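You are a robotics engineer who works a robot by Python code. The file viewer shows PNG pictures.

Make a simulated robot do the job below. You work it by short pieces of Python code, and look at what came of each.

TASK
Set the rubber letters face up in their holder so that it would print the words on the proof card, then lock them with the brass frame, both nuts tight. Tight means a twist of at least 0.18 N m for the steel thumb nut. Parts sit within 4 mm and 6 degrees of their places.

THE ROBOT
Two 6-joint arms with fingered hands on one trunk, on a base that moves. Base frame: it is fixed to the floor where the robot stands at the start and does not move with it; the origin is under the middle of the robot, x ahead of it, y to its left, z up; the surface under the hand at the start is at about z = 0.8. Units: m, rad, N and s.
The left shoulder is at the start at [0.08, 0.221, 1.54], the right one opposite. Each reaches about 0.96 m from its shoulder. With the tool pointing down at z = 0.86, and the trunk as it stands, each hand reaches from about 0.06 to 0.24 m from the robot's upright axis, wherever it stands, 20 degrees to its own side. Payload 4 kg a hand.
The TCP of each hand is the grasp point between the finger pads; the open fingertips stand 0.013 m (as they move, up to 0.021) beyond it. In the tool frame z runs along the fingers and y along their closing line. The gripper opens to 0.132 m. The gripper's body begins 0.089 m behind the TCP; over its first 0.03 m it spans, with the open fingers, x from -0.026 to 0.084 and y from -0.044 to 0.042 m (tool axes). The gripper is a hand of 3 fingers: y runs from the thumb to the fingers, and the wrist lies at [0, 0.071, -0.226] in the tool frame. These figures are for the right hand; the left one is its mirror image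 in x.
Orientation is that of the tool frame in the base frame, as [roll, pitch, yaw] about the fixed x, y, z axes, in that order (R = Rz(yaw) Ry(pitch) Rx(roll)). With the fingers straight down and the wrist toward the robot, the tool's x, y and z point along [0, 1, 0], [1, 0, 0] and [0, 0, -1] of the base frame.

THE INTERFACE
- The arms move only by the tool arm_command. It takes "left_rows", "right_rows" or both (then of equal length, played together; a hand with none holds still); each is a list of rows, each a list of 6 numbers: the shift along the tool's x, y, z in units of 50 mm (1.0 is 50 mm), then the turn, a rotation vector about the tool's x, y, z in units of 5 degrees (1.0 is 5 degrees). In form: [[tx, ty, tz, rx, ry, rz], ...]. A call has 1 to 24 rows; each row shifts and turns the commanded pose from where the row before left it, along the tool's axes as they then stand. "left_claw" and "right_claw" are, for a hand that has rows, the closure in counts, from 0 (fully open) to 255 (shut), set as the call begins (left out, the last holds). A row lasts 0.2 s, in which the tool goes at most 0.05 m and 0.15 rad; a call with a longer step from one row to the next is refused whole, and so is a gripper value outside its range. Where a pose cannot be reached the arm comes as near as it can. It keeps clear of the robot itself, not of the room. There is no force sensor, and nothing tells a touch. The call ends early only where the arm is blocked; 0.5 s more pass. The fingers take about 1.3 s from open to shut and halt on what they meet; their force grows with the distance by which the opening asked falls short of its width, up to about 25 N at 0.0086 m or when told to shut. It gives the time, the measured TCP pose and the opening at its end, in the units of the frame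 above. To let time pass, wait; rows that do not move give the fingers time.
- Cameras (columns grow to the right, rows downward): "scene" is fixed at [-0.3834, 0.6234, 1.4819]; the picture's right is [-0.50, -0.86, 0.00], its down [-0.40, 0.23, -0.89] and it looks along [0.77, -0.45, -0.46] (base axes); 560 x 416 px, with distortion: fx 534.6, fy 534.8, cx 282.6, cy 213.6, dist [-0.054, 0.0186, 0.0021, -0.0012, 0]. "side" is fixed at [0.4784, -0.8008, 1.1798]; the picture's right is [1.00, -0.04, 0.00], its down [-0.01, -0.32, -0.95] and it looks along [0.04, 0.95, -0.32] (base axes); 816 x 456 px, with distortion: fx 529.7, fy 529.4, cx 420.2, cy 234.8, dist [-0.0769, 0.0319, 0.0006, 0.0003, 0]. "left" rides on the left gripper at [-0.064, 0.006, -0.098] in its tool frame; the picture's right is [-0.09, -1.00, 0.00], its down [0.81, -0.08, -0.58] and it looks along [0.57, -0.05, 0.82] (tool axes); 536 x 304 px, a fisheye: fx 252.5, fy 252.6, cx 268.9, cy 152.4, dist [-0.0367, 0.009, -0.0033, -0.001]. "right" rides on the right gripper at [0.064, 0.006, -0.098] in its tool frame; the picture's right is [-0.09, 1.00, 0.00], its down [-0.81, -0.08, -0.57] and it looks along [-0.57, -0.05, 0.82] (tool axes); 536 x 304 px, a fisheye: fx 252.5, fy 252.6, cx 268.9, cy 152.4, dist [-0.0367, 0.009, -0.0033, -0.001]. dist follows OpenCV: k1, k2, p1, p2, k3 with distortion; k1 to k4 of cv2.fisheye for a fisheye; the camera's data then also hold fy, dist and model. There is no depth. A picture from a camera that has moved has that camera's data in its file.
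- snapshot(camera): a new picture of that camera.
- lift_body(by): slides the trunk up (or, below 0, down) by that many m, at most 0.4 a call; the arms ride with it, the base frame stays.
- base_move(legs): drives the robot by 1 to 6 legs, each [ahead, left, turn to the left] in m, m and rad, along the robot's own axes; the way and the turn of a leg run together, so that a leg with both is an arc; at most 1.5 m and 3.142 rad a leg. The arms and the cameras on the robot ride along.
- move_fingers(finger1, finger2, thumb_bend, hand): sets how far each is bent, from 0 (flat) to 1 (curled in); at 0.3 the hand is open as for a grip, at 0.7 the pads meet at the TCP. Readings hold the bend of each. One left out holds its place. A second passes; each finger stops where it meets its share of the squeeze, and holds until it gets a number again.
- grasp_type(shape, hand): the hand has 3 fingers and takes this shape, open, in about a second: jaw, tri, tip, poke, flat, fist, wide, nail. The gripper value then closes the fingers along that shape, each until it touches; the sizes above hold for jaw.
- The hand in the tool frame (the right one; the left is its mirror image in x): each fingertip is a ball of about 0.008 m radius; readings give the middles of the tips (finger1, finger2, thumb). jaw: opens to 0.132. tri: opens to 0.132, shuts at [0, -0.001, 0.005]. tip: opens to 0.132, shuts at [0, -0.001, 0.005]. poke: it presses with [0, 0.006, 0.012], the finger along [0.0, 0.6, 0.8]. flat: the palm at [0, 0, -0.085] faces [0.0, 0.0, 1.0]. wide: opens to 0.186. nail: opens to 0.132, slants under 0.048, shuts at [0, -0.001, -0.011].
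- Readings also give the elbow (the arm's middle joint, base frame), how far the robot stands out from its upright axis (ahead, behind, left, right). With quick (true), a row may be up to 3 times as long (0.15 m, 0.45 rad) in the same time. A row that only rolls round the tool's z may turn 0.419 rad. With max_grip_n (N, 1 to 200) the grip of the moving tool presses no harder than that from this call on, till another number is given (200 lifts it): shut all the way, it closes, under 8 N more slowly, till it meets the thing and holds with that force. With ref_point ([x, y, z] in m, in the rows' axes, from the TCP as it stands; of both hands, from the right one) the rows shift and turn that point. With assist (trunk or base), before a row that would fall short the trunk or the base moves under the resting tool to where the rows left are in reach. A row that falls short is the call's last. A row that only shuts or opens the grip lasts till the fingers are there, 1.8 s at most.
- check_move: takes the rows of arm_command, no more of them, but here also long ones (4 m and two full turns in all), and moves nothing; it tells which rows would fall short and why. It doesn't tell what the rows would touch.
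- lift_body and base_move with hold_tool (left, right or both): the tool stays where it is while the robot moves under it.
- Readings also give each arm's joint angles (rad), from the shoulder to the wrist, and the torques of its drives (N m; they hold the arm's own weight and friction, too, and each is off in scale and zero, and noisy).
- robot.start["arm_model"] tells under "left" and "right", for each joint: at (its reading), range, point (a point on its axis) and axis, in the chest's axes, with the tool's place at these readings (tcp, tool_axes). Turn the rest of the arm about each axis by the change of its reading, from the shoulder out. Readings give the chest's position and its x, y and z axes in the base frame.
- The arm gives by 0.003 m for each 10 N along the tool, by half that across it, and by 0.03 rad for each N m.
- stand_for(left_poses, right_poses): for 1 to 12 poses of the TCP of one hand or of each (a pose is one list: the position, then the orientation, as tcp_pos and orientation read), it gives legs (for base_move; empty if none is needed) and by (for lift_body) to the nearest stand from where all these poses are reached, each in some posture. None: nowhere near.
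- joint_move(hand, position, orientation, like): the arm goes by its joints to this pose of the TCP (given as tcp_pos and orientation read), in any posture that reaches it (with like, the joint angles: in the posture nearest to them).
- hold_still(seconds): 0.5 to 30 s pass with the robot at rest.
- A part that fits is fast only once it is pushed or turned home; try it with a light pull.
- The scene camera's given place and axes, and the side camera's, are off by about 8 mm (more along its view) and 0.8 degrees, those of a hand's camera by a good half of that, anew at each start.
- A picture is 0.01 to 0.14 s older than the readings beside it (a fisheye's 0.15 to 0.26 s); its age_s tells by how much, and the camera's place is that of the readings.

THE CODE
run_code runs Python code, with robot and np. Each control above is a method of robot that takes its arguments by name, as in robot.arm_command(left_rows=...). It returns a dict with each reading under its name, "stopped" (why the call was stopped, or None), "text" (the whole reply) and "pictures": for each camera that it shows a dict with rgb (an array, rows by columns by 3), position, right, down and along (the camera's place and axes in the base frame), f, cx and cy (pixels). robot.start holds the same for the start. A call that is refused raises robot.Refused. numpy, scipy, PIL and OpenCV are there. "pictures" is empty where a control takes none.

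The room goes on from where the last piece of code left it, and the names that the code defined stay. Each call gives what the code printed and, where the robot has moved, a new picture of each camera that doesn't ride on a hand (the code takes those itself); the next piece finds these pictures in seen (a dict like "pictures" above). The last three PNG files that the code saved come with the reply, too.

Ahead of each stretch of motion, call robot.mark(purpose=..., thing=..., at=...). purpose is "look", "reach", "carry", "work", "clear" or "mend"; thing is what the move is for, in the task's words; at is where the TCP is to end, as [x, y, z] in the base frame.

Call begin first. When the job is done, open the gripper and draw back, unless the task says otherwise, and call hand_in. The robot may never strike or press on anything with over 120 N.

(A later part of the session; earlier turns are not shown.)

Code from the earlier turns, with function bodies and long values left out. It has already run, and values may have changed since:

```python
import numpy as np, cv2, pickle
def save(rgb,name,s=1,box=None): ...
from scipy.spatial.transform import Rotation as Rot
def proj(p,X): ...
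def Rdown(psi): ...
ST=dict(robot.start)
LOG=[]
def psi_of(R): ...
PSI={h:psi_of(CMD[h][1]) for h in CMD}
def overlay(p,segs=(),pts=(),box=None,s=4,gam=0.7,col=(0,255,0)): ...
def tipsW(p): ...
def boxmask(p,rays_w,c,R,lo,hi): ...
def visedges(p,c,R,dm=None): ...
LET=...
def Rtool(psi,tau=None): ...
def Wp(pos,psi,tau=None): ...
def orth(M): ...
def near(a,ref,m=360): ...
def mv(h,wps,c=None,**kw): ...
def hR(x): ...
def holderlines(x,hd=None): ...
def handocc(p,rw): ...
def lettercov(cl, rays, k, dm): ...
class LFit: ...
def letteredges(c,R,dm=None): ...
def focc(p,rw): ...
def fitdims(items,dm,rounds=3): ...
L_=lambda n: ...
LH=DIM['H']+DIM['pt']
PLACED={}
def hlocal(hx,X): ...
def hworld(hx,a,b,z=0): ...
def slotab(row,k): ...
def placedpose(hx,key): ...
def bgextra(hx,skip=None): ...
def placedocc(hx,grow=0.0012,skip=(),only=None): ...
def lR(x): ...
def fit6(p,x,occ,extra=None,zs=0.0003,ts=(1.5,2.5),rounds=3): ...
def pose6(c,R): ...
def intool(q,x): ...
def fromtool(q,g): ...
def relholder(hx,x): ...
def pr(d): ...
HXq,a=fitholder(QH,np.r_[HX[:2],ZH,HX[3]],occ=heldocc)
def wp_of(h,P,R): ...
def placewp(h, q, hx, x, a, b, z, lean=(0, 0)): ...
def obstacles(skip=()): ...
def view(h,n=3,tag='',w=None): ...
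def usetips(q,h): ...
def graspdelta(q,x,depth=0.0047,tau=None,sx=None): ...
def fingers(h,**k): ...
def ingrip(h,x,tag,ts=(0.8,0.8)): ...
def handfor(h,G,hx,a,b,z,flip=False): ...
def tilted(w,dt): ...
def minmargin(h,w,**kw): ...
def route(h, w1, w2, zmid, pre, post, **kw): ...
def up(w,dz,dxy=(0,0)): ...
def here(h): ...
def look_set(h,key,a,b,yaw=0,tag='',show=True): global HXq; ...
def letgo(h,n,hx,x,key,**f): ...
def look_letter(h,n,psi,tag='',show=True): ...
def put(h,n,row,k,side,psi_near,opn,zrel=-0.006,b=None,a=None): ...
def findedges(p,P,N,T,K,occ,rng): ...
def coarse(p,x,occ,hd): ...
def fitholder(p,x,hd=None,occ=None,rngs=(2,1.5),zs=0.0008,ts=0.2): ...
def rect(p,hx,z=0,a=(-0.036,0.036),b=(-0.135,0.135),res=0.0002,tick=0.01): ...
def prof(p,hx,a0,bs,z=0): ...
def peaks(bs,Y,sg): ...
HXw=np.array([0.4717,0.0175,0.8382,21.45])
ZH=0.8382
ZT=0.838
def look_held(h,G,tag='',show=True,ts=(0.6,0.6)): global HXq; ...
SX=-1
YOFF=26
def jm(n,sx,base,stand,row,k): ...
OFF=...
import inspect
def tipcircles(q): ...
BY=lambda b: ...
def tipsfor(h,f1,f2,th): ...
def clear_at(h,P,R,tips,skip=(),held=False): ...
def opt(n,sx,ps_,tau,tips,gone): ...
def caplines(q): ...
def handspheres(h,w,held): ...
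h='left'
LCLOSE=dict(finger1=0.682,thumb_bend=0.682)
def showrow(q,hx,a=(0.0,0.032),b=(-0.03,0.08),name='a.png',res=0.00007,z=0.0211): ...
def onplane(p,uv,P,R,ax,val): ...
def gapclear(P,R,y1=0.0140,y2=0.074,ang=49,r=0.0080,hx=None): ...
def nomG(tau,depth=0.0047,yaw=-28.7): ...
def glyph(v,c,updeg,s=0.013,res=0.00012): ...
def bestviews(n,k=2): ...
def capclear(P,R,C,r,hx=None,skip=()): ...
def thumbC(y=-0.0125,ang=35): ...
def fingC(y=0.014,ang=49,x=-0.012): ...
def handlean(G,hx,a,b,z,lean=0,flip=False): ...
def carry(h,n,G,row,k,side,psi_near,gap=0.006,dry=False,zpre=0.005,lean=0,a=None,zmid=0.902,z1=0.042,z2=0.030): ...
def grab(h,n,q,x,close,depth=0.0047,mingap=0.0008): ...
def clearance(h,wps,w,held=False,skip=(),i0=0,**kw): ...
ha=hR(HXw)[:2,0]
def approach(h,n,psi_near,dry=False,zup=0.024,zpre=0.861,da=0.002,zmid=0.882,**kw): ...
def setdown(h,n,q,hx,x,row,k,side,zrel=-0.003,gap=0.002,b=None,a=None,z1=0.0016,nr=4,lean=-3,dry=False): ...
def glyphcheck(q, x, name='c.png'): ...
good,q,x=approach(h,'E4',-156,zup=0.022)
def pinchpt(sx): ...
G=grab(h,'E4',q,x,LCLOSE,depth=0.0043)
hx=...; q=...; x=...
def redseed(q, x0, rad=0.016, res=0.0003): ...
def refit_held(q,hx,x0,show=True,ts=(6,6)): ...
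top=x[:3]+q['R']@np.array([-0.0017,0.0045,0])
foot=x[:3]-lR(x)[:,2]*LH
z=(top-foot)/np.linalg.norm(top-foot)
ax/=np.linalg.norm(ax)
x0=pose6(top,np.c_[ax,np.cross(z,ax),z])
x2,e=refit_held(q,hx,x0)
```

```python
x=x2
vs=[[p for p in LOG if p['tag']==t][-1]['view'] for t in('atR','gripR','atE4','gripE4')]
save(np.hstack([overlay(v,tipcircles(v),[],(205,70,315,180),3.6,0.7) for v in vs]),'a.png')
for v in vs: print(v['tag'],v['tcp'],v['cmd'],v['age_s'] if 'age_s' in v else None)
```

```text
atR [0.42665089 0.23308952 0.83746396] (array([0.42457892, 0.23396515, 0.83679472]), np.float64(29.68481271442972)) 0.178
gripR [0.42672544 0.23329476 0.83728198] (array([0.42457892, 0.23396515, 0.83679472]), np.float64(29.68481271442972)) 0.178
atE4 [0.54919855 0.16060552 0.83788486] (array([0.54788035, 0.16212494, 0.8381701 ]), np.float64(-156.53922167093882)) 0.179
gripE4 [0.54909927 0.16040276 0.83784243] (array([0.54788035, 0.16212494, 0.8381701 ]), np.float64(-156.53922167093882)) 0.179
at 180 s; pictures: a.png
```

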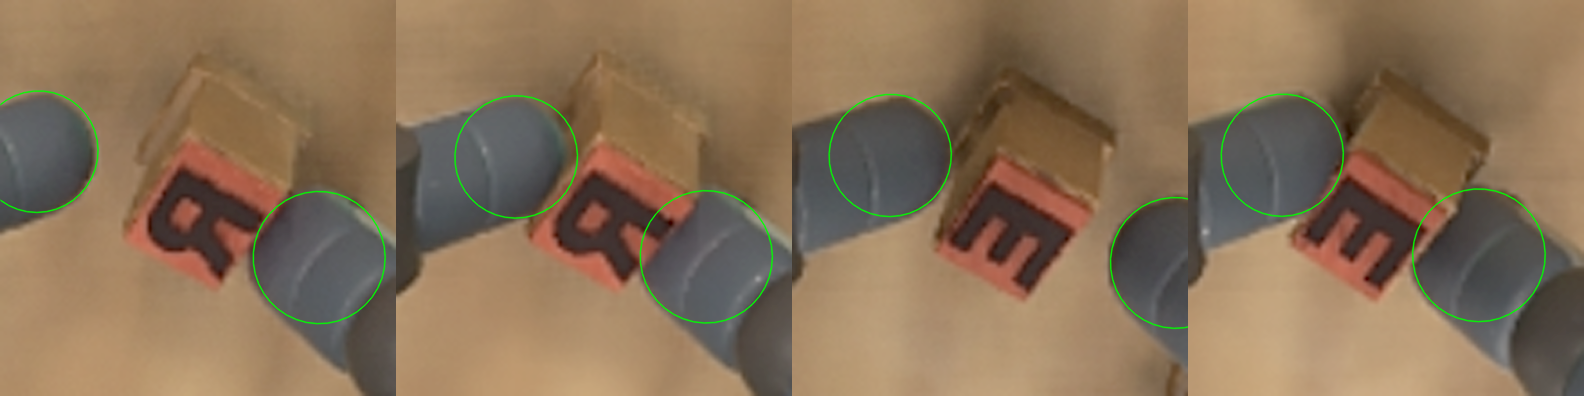

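```python
def look_held(h,G,tag='',show=True,ts=(0.6,0.6)):
    global HXq
    q=usetips(view(h,3,tag),h); x1=fromtool(q,G)
    held=lambda p,rw:handocc(p,rw)|boxmask(p,rw,x1[:3],lR(x1),(-0.0112,-0.0105,-0.030),(0.0112,0.0105,0.002))|placedocc(HXw,0.002)(p,rw)
    hx,a=fitholder(q,HXw,occ=held)
    x,e,L=fit6(q,x1,lambda p,rw:focc(p,rw)|(placedocc(hx,0.0008)(p,rw)&~boxmask(p,rw,x1[:3],lR(x1),(-0.0073,-0.0086,-0.028),(0.0073,0.0086,0))),bgextra(hx),ts=ts); HXq=hx
    print('holder',hx.round(4),a['ok'].sum(),round(a['rms'],2)); print('pred',pr(relholder(hx,x1))); print('fit ',pr(relholder(hx,x)),round(e,2))
    ed=visedges(q,x[:3],lR(x))+holderlines(hx)+[V for key in PLACED for V in visedges(q,*placedpose(hx,key))[:3]]
    if show: save(np.hstack([overlay(q,[],[],(195,30,340,230),4,0.7),overlay(q,ed,[],(195,30,340,230),4,0.7)]),'a.png')
    q['e']=e; return q,hx,x
for lean,z in((0,-0.0035),(-1,-0.0035),(-1,-0.004)): setdown(h,'E4',q,hx,x,1,5,-1,z,gap=0.003,b=0.0274,a=-0.0161,lean=lean,dry=True)
ok,q,hx,x=setdown(h,'E4',q,hx,x,1,5,-1,-0.0038,gap=0.0035,b=0.0274,a=-0.0161,lean=-1,z1=0.003,nr=6)
```

```text
clearance thumb, finger, idle (4.0, 1.7, 9.7)
clearance thumb, finger, idle (4.2, 2.4, 9.8)
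clearance thumb, finger, idle (4.2, 2.1, 9.5)
clearance thumb, finger, idle (4.2, 2.2, 9.6)
left t 182.2 at [0.4393 0.0372 0.8611] err mm [ 1.6 -1.3 -0.1] deg [-0.15  0.21 -0.04] w 0.0129 cz 1.5769
holder [ 0.4714  0.0183  0.8385 21.1226 -0.0236  0.0007] 48 0.14
pred {'top': [-17.64, 27.08, 24.33], 'foot': [-17.25, 27.06, -3.77], 'yaw': -0.0, 'lean': [-0.8, 0.0]}
fit  {'top': [-17.18, 27.16, 24.7], 'foot': [-16.53, 26.22, -3.38], 'yaw': -1.0, 'lean': [-1.3, 1.9]} 3.02
target -16.1 27.4 OK
at 182 s; pictures: scene, side, a.png
```

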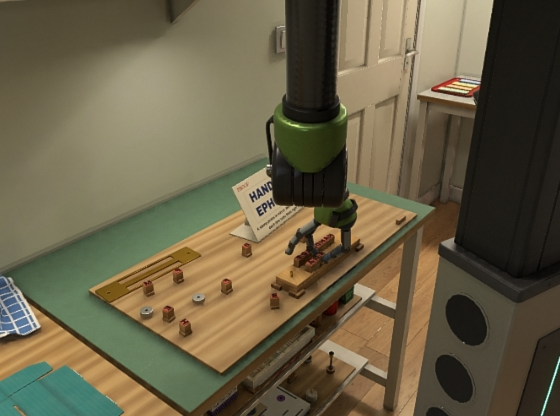

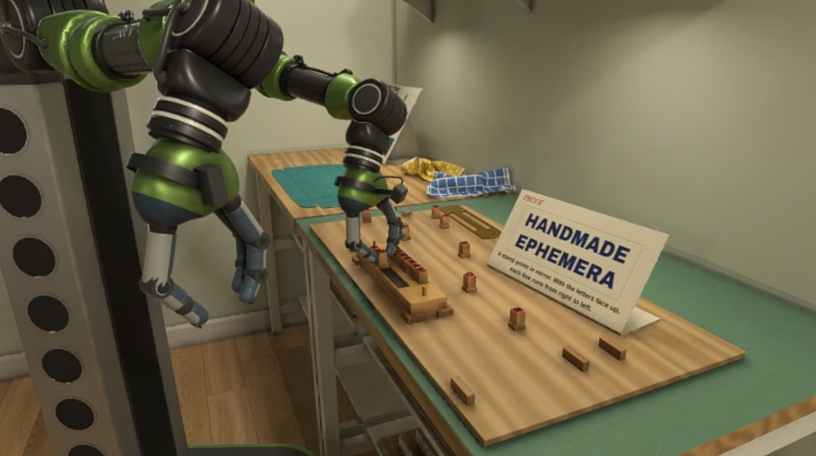

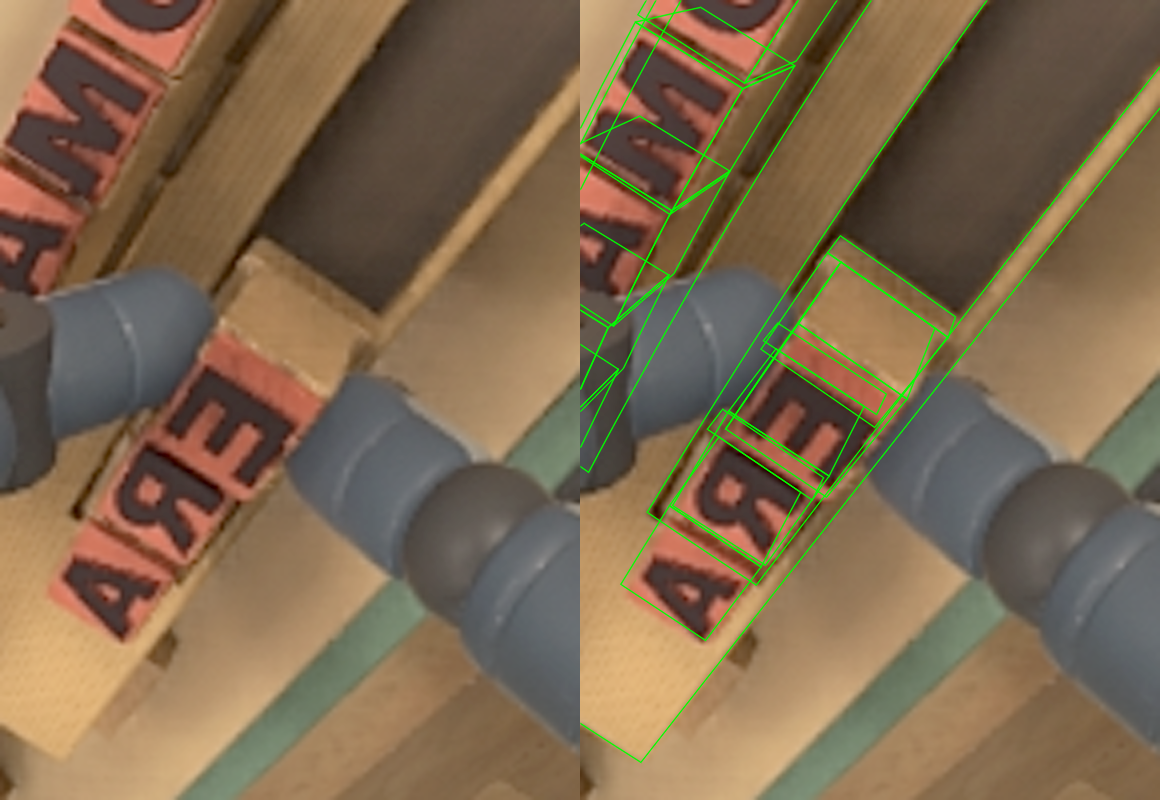

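```python
def look_set(h,key,a,b,yaw=0,tag='',show=True):
    global HXq
    q=usetips(view(h,4,tag),h); PLACED[key]=(a,b,yaw)
    hx,aa=fitholder(q,np.r_[HXq[:2],ZH+0.0003,HXq[3]],occ=lambda p,rw:handocc(p,rw)|placedocc(HXq)(p,rw),rngs=(5,2))
    c,R=placedpose(hx,key); x1=pose6(c,R)
    x,e,L=fit6(q,x1,lambda p,rw:focc(p,rw)|(placedocc(hx,0.0008,skip=(key,))(p,rw)&~boxmask(p,rw,c,R,(-0.0073,-0.0086,-0.028),(0.0073,0.0086,0))),bgextra(hx),zs=0.0007,ts=(0.3,0.3)); HXq=hx
    d=relholder(hx,x); print('set',key,pr(d),round(e,2)); PLACED[key]=(d['top'][0],d['top'][1],d['yaw'])
    if show: showrow(q,hx,a=(-0.03,0.03),b=(max(-0.08,b-0.04),min(0.08,b+0.075)),name='b.png',res=0.00009)
    return q,hx,x
LREL=dict(finger1=0.660,thumb_bend=0.635)
q,hx,x=letgo(h,'E4',hx,x,(1,5),finger1=0.653,thumb_bend=0.635)
```

```text
fingers t 183.4 [[-0.012, 0.0151, 0.0054], [0.0119, 0.0721, 0.0054], [-0.0001, -0.0199, 0.0044]] [0.65, 0.31, 0.63] None
set (1, 5) {'top': [-17.35, 27.58, 20.38], 'foot': [-17.17, 27.7, -7.72], 'yaw': -2.6, 'lean': [-0.4, -0.3]} 3.34
at 183 s; pictures: scene, side, b.png
```

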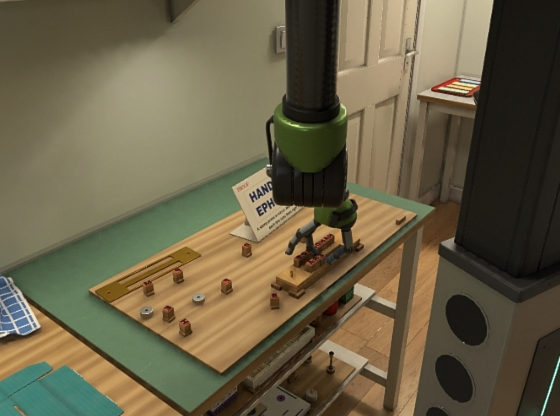

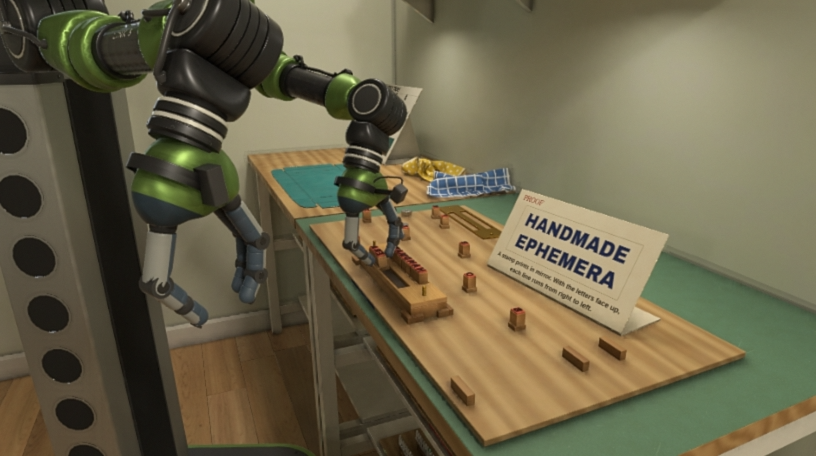

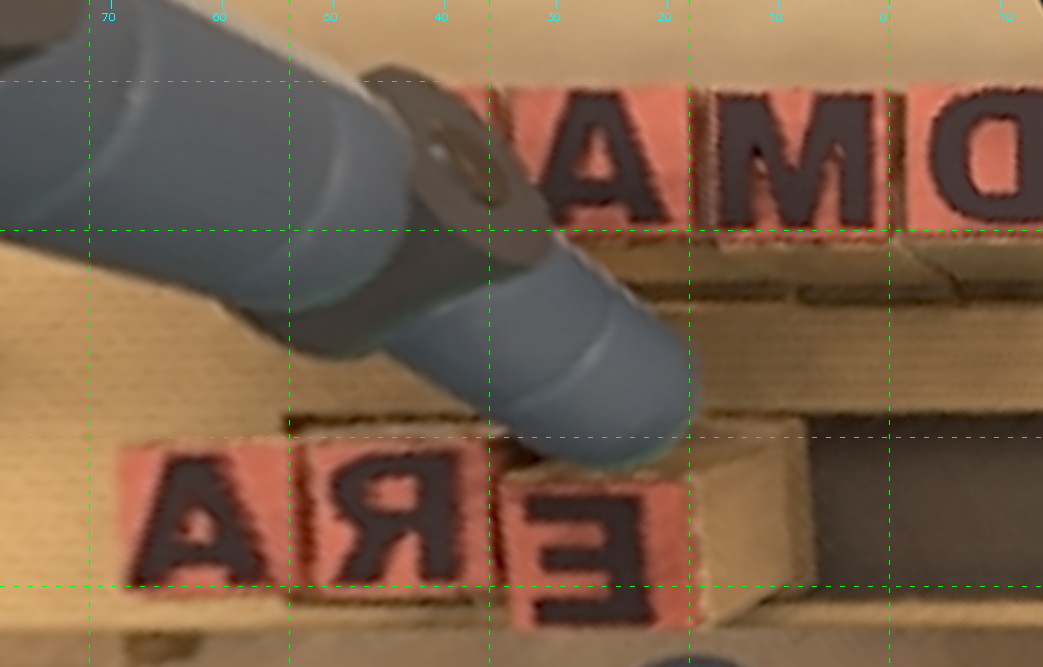

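```python
c,R=placedpose(hx,(1,5)); x0=pose6(hworld(hx,-0.019,0.0262,0.0225),hR(hx)@Rot.from_rotvec([0,np.radians(-6),0]).as_matrix())
x2,e=refit_held(q,hx,x0)
print((hlocal(hx,tipsW(q)[0])*1000).round(1),(hlocal(hx,tipsW(q)[2])*1000).round(1))
```

```text
fit  {'top': [-20.12, 26.53, 22.13], 'foot': [-15.35, 26.34, -5.56], 'yaw': -1.0, 'lean': [-9.7, 0.4]} 2.79 in hand [-4.    1.67  0.55]
[-3.9 25.7 20.9] [-39.8  20.6  13.7]
at 183 s; pictures: a.png
```

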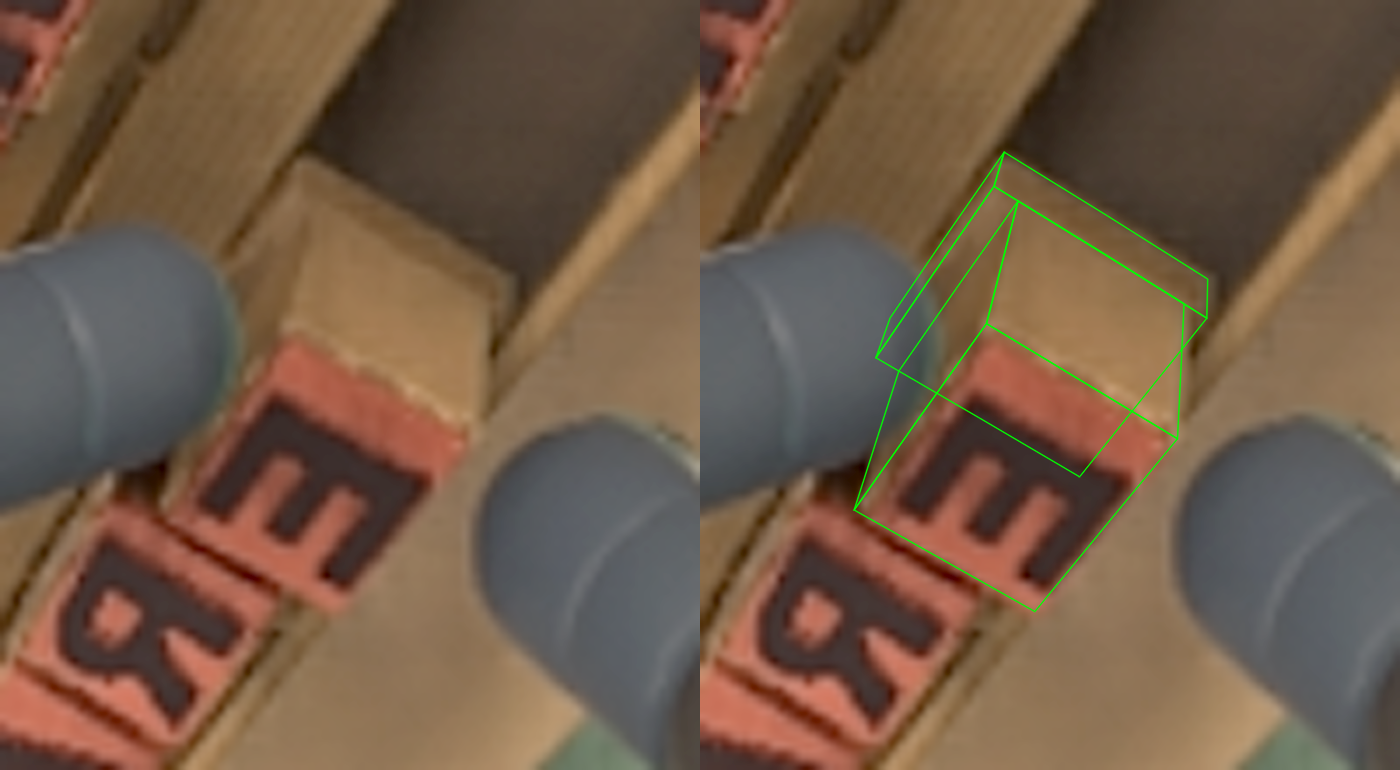

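```python
wp=up(here(h),0.011,ha*0.002)
robot.mark(purpose='clear',thing='rubber letter E',at=wp[0].round(4).tolist())
mv(h,[wp],n=2,settle=3)
q,hx,x=look_set(h,(1,5),-0.0158,0.0264,0,'setE4b')
```

```text
left t 184.5 at [0.4411 0.0378 0.8721] err mm [ 1.5 -1.5 -0.1] deg [ 0.31 -0.05 -0.13] w 0.0227 cz 1.5769
set (1, 5) {'top': [-15.6, 26.6, 22.19], 'foot': [-15.51, 26.7, -5.91], 'yaw': 0.7, 'lean': [-0.2, -0.2]} 3.02
at 185 s; pictures: scene, side, b.png
```

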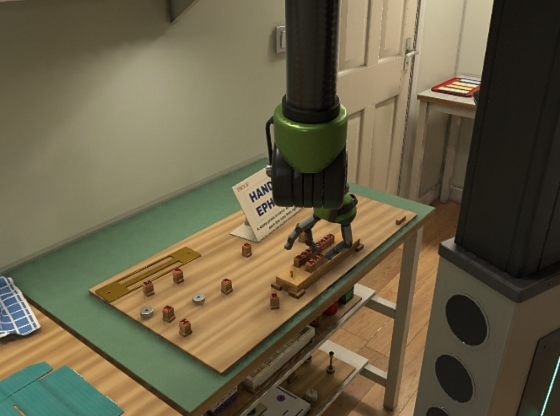

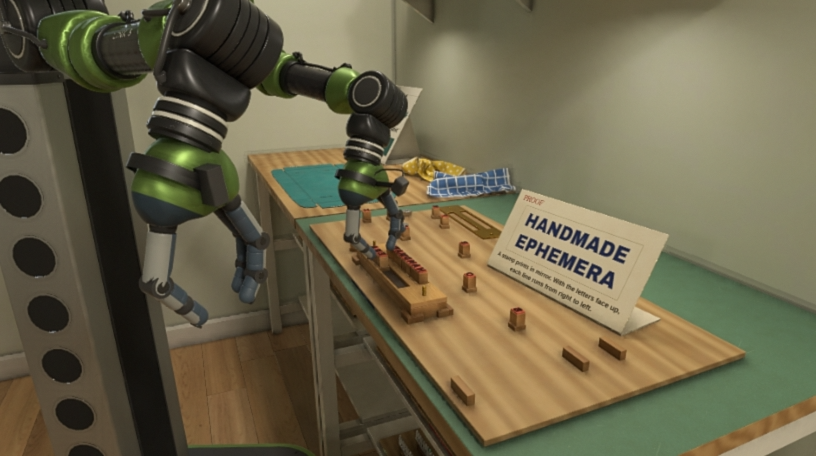

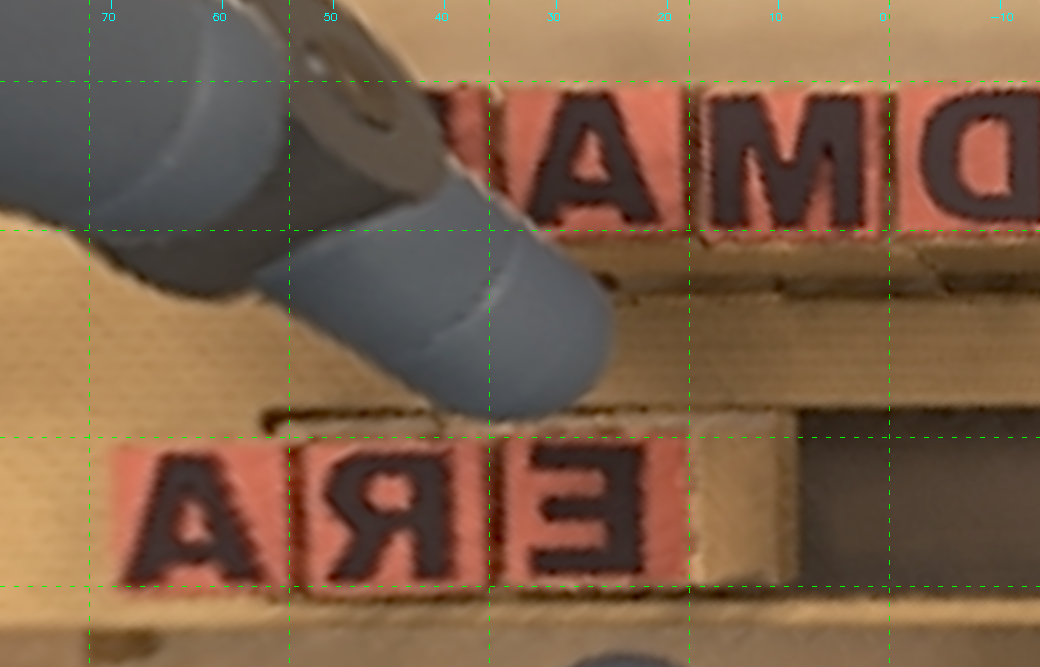

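```python
PLACED[(1,5)]=(-0.0158,0.0265,0.7); PLACED[(1,6)]=(-0.0163,0.0443,1.0); PLACED[(1,7)]=(-0.0163,0.062,0.5)
def approach(h,n,psi_near,dry=False,zup=0.024,zpre=0.861,da=0.002,zmid=0.89,pre=None,**kw):
    x=LET[n]; psi=near(x[2]-SX*YOFF,psi_near,180); R=Rtool(psi)
    P=np.r_[x[:2],ZT-0.0047]-R@pinchpt(SX)-OFF[h]; P[2]=zpre-OFF[h][2]
    wf=Wp(P,psi)
    w=route(h,up(here(h),zup,ha*da),up(wf,0.012),zmid,[],[wf])
    cl=clearance(h,w,0.028,i0=2); t=mv(h,w,dry=True); print(cl,t)
    if dry or 'fall short' in t or cl[0][1]<0: return False,None,None
    robot.mark(purpose='reach',thing='rubber letter '+n[0],at=P.round(4).tolist())
    mv(h,w,settle=0 if pre else 3,**kw)
    if pre: fingers(h,**pre)
    good,q,x=look_letter(h,n,psi+SX*YOFF,'pre'+n)
    if good: glyphcheck(q,x)
    return good,q,x
LPRE=dict(finger1=0.628,thumb_bend=0.633)
good,q,x=approach(h,'M2',41,zup=0.016,da=0,pre=LPRE)
```

```text
route margin 0.14 lean 0 bulge 0.000
left rows 12 least margin 0.143 joint 5 row 8 jump 0.15 end [ 0.32  0.39  0.    0.83  0.22 -1.78  0.37] min q4 0.83
[((1, 6), 10.9, 6), ((1, 5), 11.0, 2), ((1, 7), 11.3, 9), ('M2', 12.3, 59)] every row is in reach
left t 187.6 at [0.5588 0.4011 0.8611] err mm [ 0.9  0.8 -0. ] deg [0.16 0.08 0.09] w 0.0227 cz 1.5777
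fingers t 188.5 [[-0.012, 0.0211, 0.0064], [0.0119, 0.0721, 0.0054], [-0.0001, -0.0199, 0.0044]] [0.62, 0.31, 0.63] None
M2 [0.5635 0.3935 0.8385 8.1609] res 2.57 vs map mm [-1.1 -1.8] -6.8 delta [ -0.8  -1.2 -22.4] -6.9
at 189 s; pictures: scene, side, a.png, c.png
```

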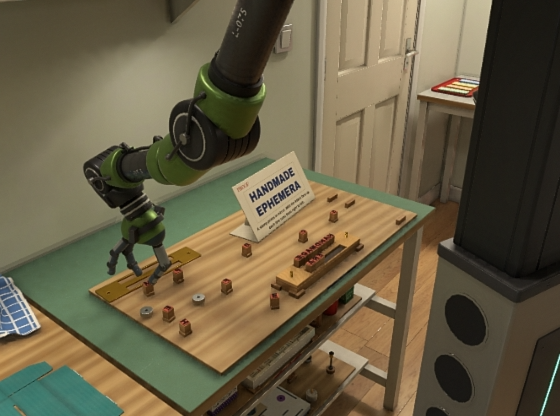

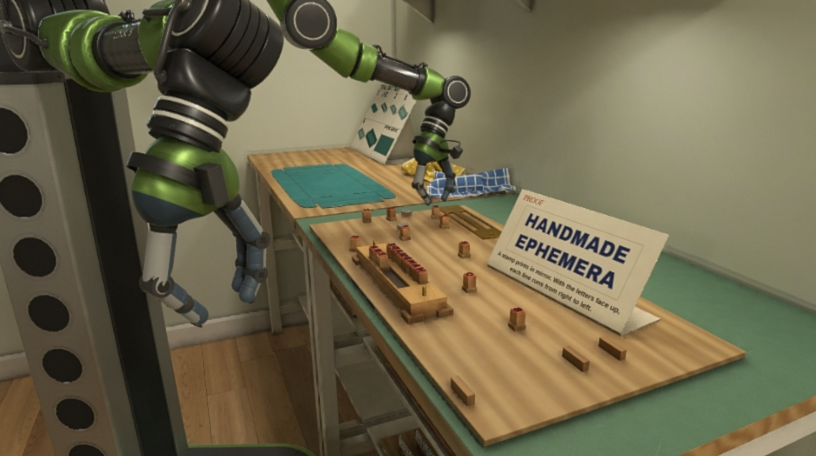

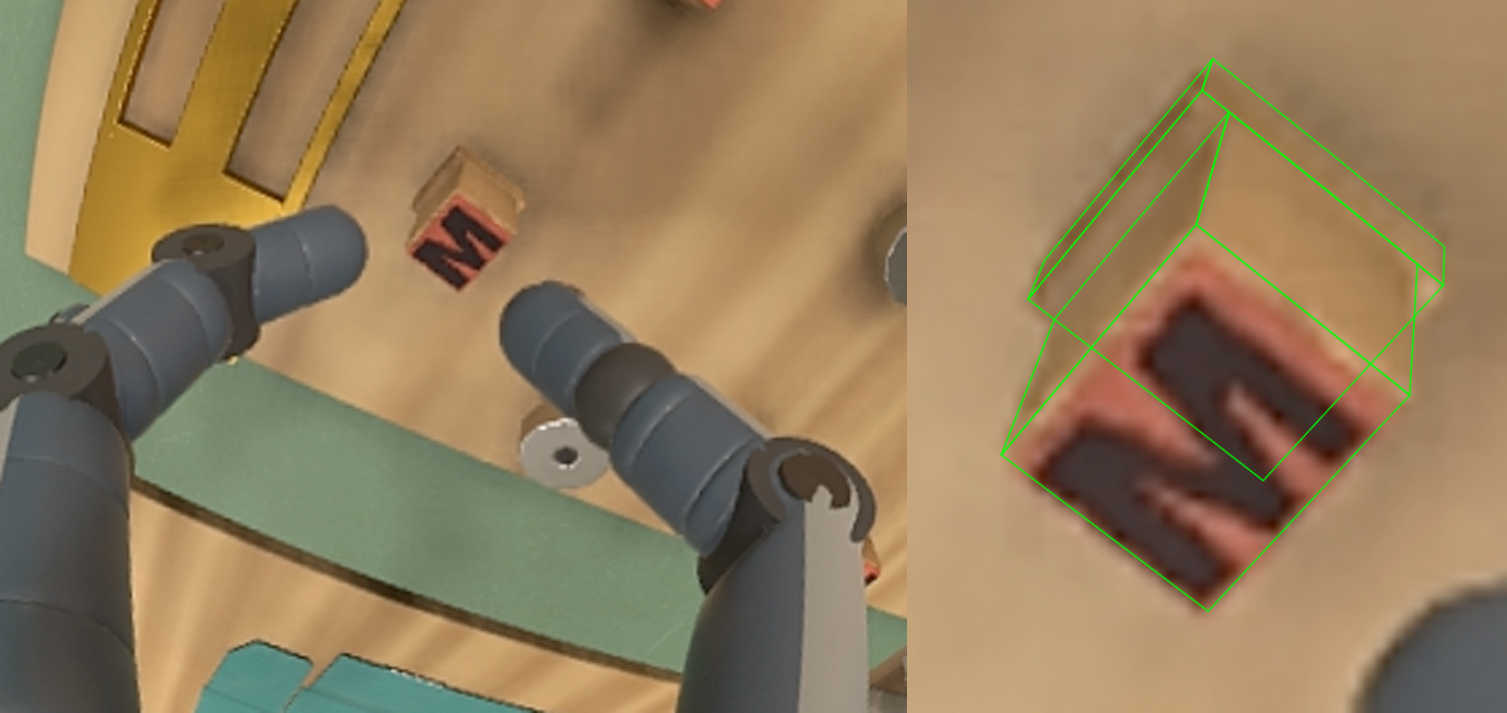

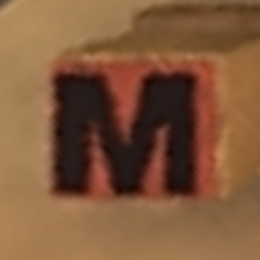

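```python
def gripok(G):
    yaw=np.degrees(np.arctan2(G[1][0,0],G[1][1,0])); return abs(G[0][0]+0.006)<0.0016 and abs(G[0][1]-0.0006)<0.0018 and -33<yaw<-23, yaw
def fetch(n,q,x,k,gap=0.007,**kw):
    global G
    G=grab(h,n,q,x,LCLOSE,depth=0.0044); ok=gripok(G); print(ok)
    if not ok[0]: return None,None,None
    carry(h,n,G,1,k,-1,50,gap=gap,lean=-3,a=-0.0162,**kw)
    if n in LET: return None,None,None
    q,hx,x=look_held(h,G,'place'+n); print((intool(q,x)[0]*1000).round(2),ST['left_fingertips']); return q,hx,x
q_,hx_,x_=fetch('M2',q,x,4,zmid=0.90,z1=0.038)
if q_ is not None: q,hx,x=q_,hx_,x_
```

```text
gaps finger, thumb 5.7 5.4
[('n2', 33.7, 10), ('n2', 30.6, 11)]
left t 189.6 at [0.5585 0.3976 0.839 ] err mm [ 1.4 -1.5 -0.1] deg [ 0.06  0.12 -0.2 ] w 0.0275 cz 1.5777
before closing [0.4 0.1 0.4] 0.8381 2.68
fingers t 190.9 [[-0.0129, 0.0122, 0.0056], [0.0119, 0.0721, 0.0054], [0.0001, -0.0131, 0.0045]] [0.66, 0.31, 0.67] None
grip [-5.22  1.38  0.7 ] yaw in hand -25.9 lean [-1.  1.] 2.57
(np.True_, np.float64(-26.102585583837094))
route margin 0.09 lean 0 bulge 0.000
left rows 13 least margin 0.091 joint 5 row 3 jump 0.20 end [-0.62  0.11  0.    1.27  0.53 -1.45  1.36] min q4 0.82
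[('holder', 4.8, 59), ((1, 5), 7.1, 59), ((0, 4), 7.5, 59), ((0, 3), 7.6, 59)] every row is in reach
left t 194.3 at [0.4504 0.0153 0.8716] err mm [ 2.3 -1.5 -0.2] deg [-0.08  0.09 -0.04] w 0.0129 cz 1.5766
holder [ 0.4708  0.0176  0.8382 21.2762 -0.0217  0.0132] 57 0.25
pred {'top': [-16.58, 1.38, 33.0], 'foot': [-15.13, 1.38, 4.93], 'yaw': 0.2, 'lean': [-3.0, -0.0]}
fit  {'top': [-15.51, 1.7, 33.04], 'foot': [-14.51, 1.79, 4.96], 'yaw': -0.7, 'lean': [-2.0, -0.2]} 2.7
[-5.41  2.47  0.85] [[-0.0129, 0.0122, 0.0056], [0.0119, 0.0721, 0.0054], [0.0001, -0.0123, 0.0049]]
at 194 s; pictures: scene, side, b.png, a.png
```

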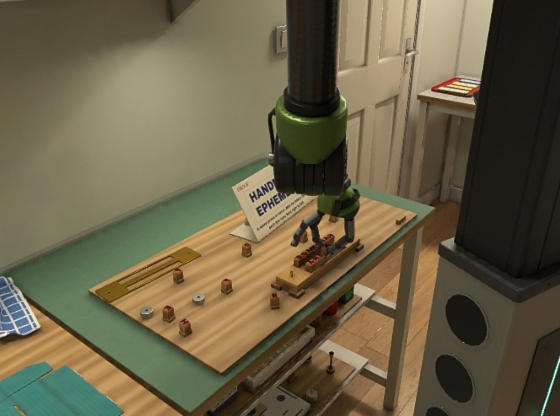

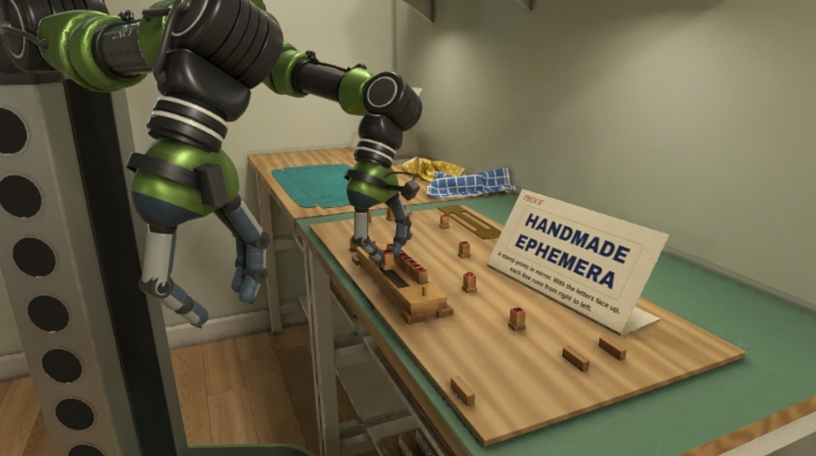

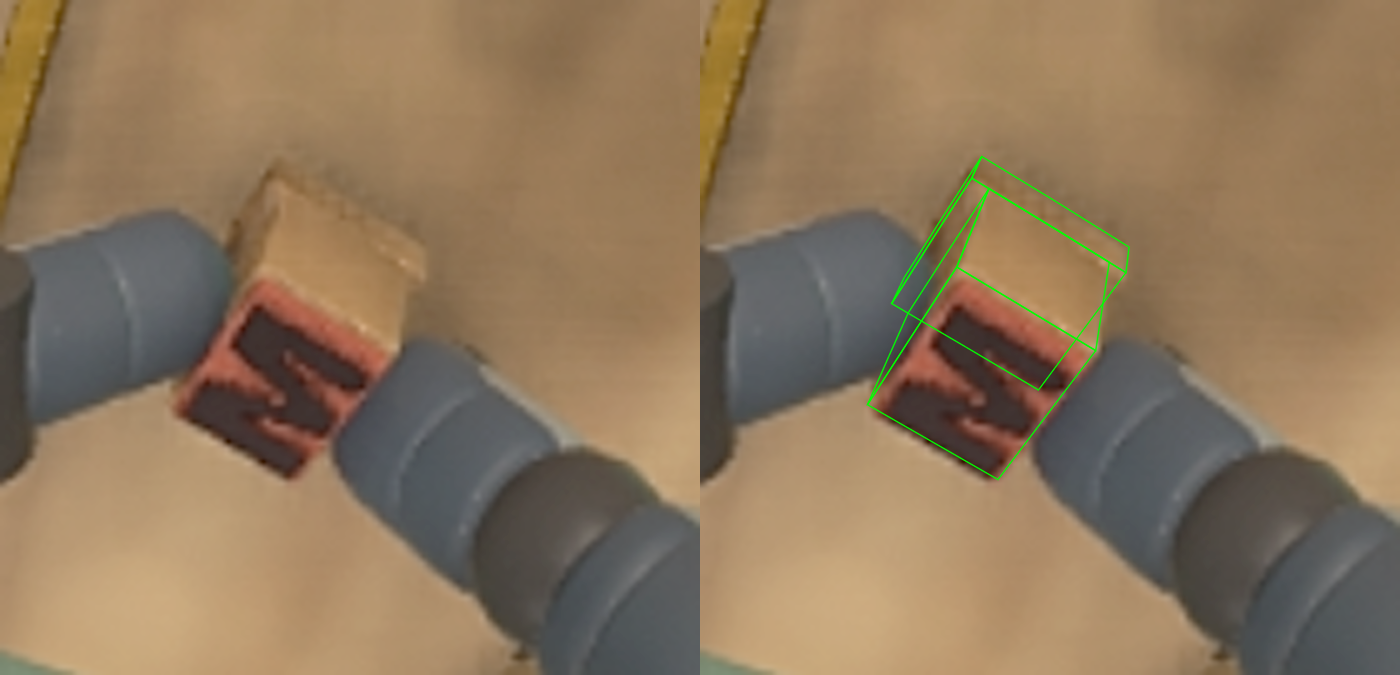

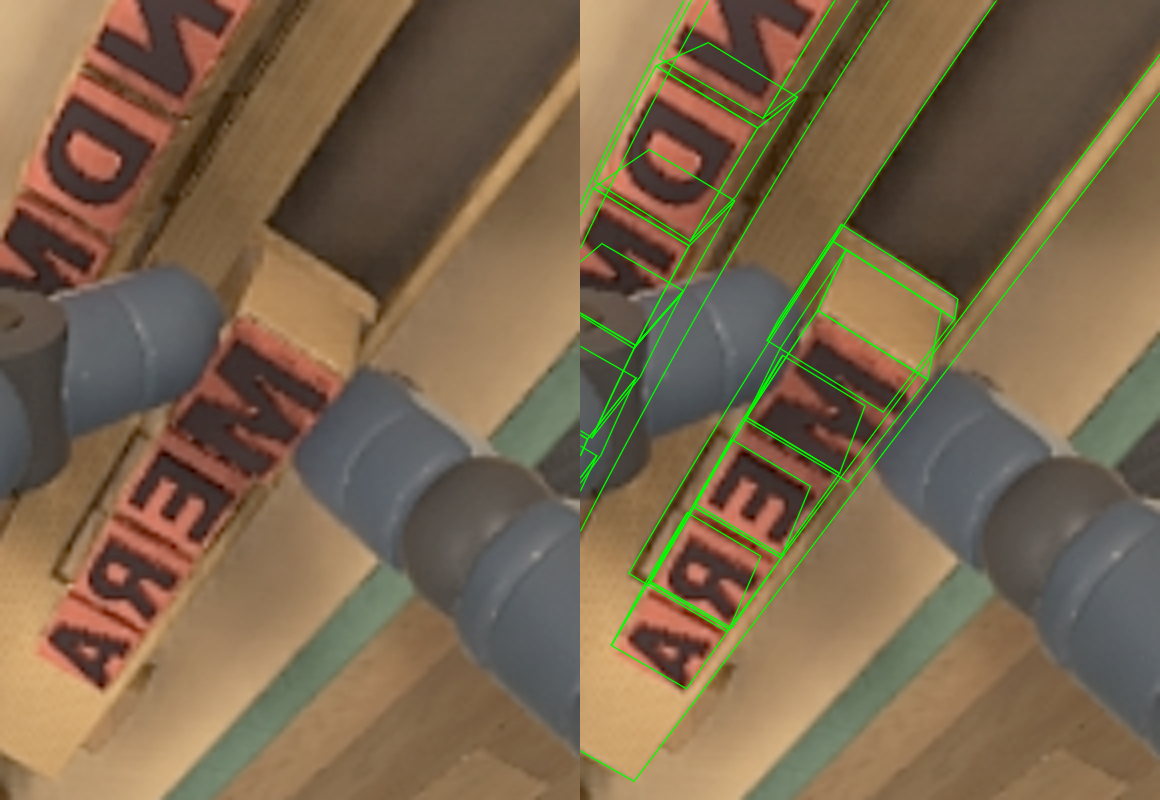

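```python
def best_release(n,q,hx,x,k,b,want=2.0):
    import io,contextlib
    for lean,z in((0,-0.004),(-1,-0.004),(-1,-0.0035),(-2,-0.0035),(-2,-0.003),(-3,-0.003),(-3,-0.0026),(-4,-0.0026)):
        w=placewp(h,q,hx,x,-0.0161,b,z,(lean,0)); P=w[0]+q['tcp']-q['cmd'][0]; R=Rdown(w[1])@Rot.from_rotvec(w[2]).as_matrix()
        y=(q['R'].T@(x[:3]-q['tcp'])); yf=max(ST[h+'_fingertips'][0][1]+0.0005,y[1]+0.0115)
        c=capclear(P,R,fingC(yf),0.008,hx,skip=[(1,k+1)])
        if c>=want: break
    print('release lean',lean,'z',z,'clear',c); return lean,z
lean,z=best_release('M2',q,hx,x,4,0.0102)
ok,q,hx,x=setdown(h,'M2',q,hx,x,1,4,-1,z,gap=0.0035,b=0.0102,a=-0.0161,lean=lean,z1=0.002,nr=5)
```

```text
release lean -1 z -0.004 clear 2.2
clearance thumb, finger, idle (3.6, 3.0, 9.0)
left t 196.0 at [0.4459 0.023  0.8618] err mm [ 1.9 -1.3 -1.1] deg [ 0.39 -0.16 -0.17] w 0.0129 cz 1.5766
holder [ 0.4721  0.0171  0.839  21.3236 -0.0461  0.0204] 41 0.17
pred {'top': [-17.58, 11.22, 22.91], 'foot': [-16.98, 11.32, -5.18], 'yaw': -0.1, 'lean': [-1.2, -0.2]}
fit  {'top': [-17.49, 11.15, 23.15], 'foot': [-16.51, 10.66, -4.93], 'yaw': -0.8, 'lean': [-2.0, 1.0]} 2.79
target -16.1 10.2 OK
at 196 s; pictures: scene, side, a.png
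```

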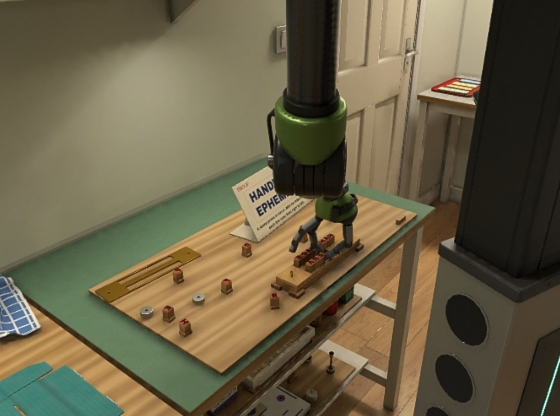

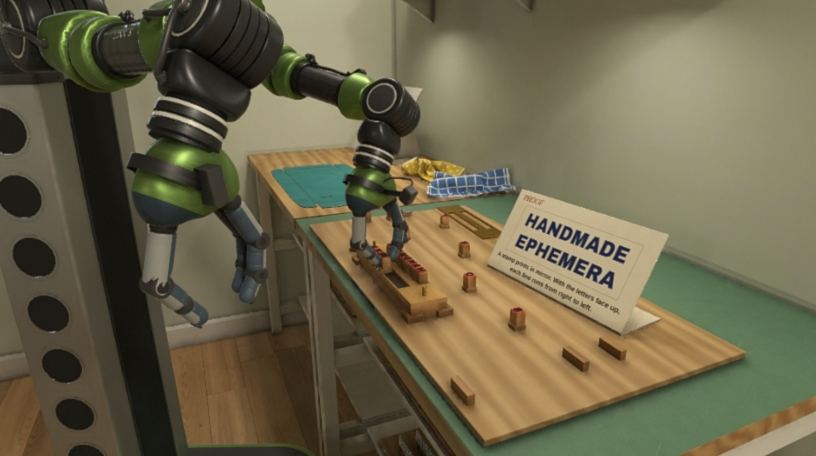

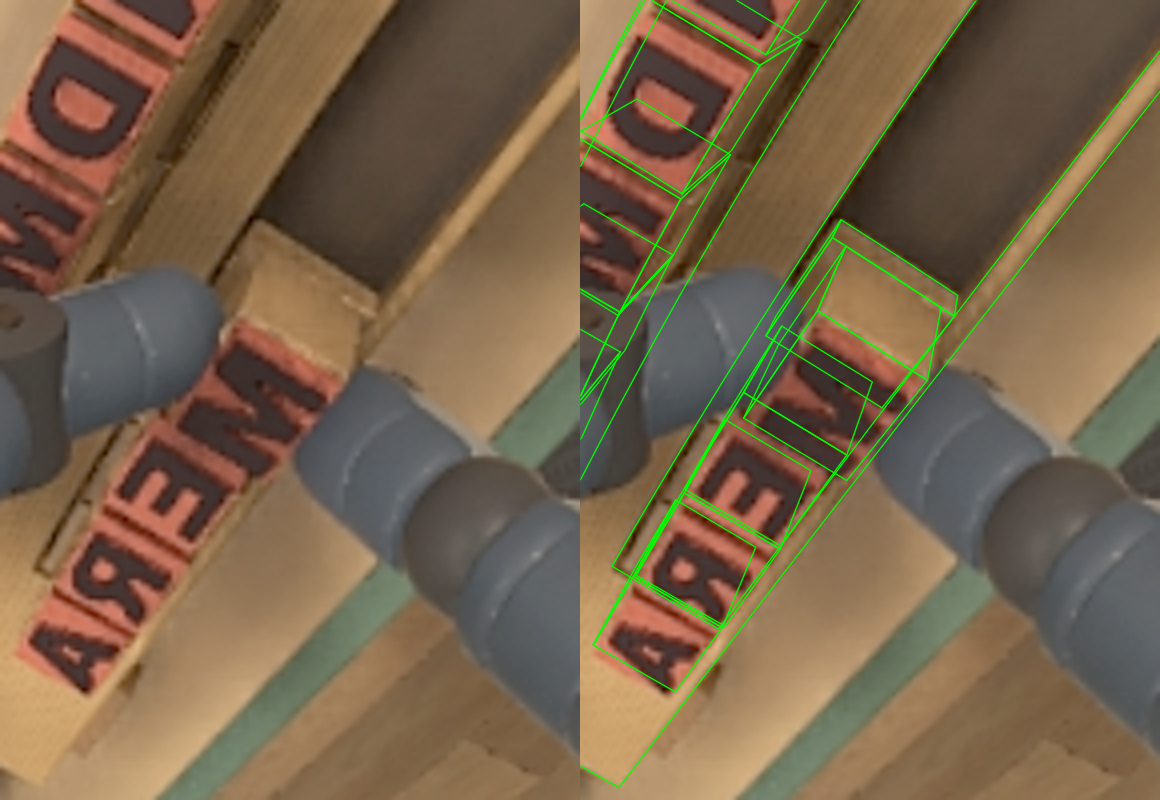

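```python
q,hx,x=letgo(h,'M2',hx,x,(1,4),finger1=0.652,thumb_bend=0.633)
```

```text
fingers t 196.9 [[-0.0121, 0.0158, 0.0067], [0.0119, 0.0721, 0.0054], [0.0002, -0.0201, 0.0041]] [0.65, 0.31, 0.63] None
set (1, 4) {'top': [-16.05, 10.53, 21.89], 'foot': [-16.2, 10.64, -6.21], 'yaw': 1.4, 'lean': [0.3, -0.2]} 2.78
at 197 s; pictures: scene, side, b.png
```

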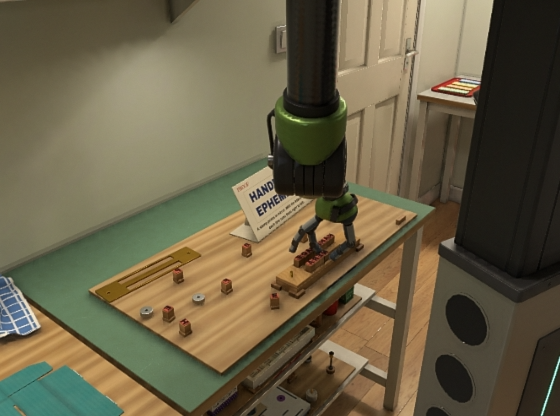

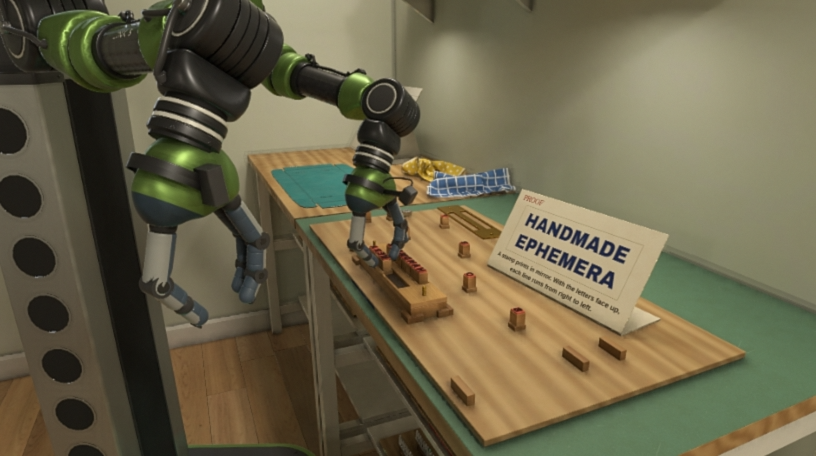

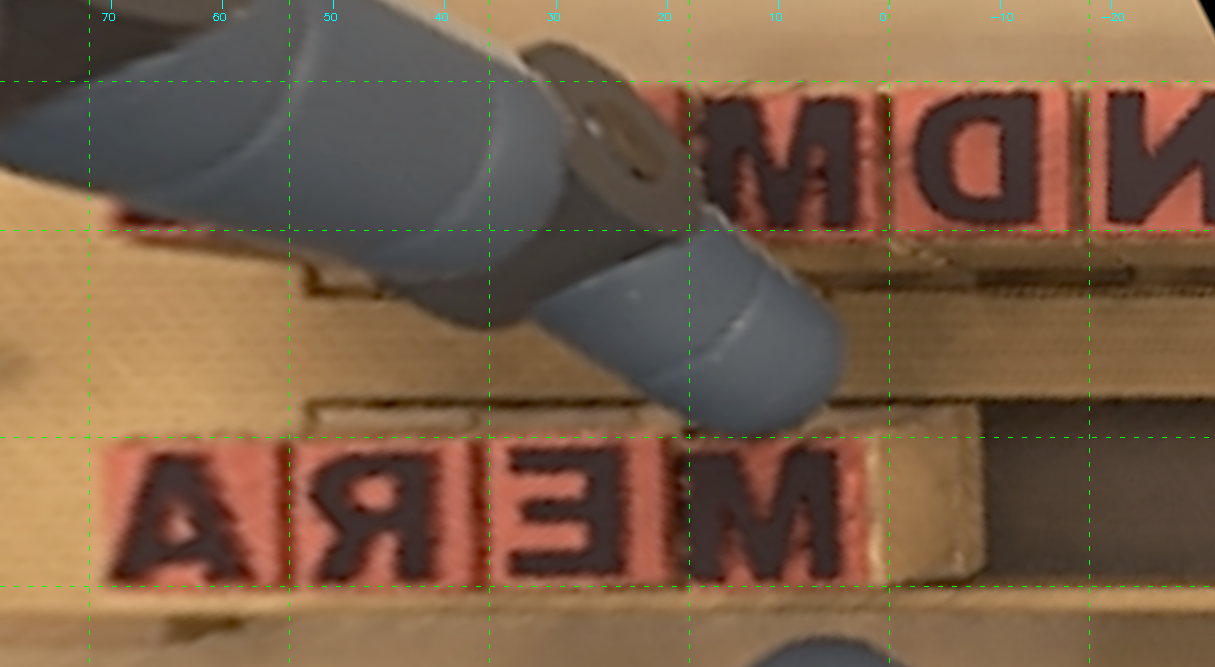

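```python
PLACED[(1,4)]=(-0.0161,0.0103,1.0); PLACED[(1,5)]=(-0.0159,0.0279,0.5); PLACED[(1,6)]=(-0.0162,0.0454,0.5); PLACED[(1,7)]=(-0.0163,0.063,0.5)
good,q,x=approach(h,'E3',57,zup=0.024,da=0.003,pre=LPRE,zmid=0.888)
if good:
    d,dp_=graspdelta(q,x); print(clear_at(h,q['tcp']+d,Rtool(PSI[h]+dp_),ST[h+'_fingertips']))
    save(np.hstack([glyph(q,x,near(x[3],psi_of(q['R'])+SX*YOFF,180),res=0.0001),glyph(q,LET['H2'],LET['H2'][2],res=0.0001)]),'c.png')
```

```text
route margin 0.12 lean 0 bulge 0.000
left rows 12 least margin 0.126 joint 5 row 9 jump 0.12 end [ 0.41  0.04  0.    1.31  0.32 -1.85  0.59] min q4 1.31
[((1, 4), 7.8, 2), ((0, 4), 7.8, 2), ((0, 5), 9.0, 2), ((1, 5), 9.5, 2)] every row is in reach
left t 199.9 at [0.4542 0.3904 0.8623] err mm [ 1.9 -0.5  0.4] deg [0.09 0.15 0.25] w 0.0237 cz 1.5767
fingers t 200.7 [[-0.0124, 0.0207, 0.0053], [0.0119, 0.0721, 0.0054], [-0.0001, -0.0209, 0.0042]] [0.62, 0.31, 0.63] None
E3 [ 0.4597  0.3868  0.8385 29.1109] res 2.63 vs map mm [-0.3 -0.7] -1.9 delta [ -0.4  -1.  -23.8] -2.0
[('E3', 4.4, 0), ('n2', 4.7, 1), ('H2', 14.9, 11)]
at 201 s; pictures: scene, side, a.png, c.png
```

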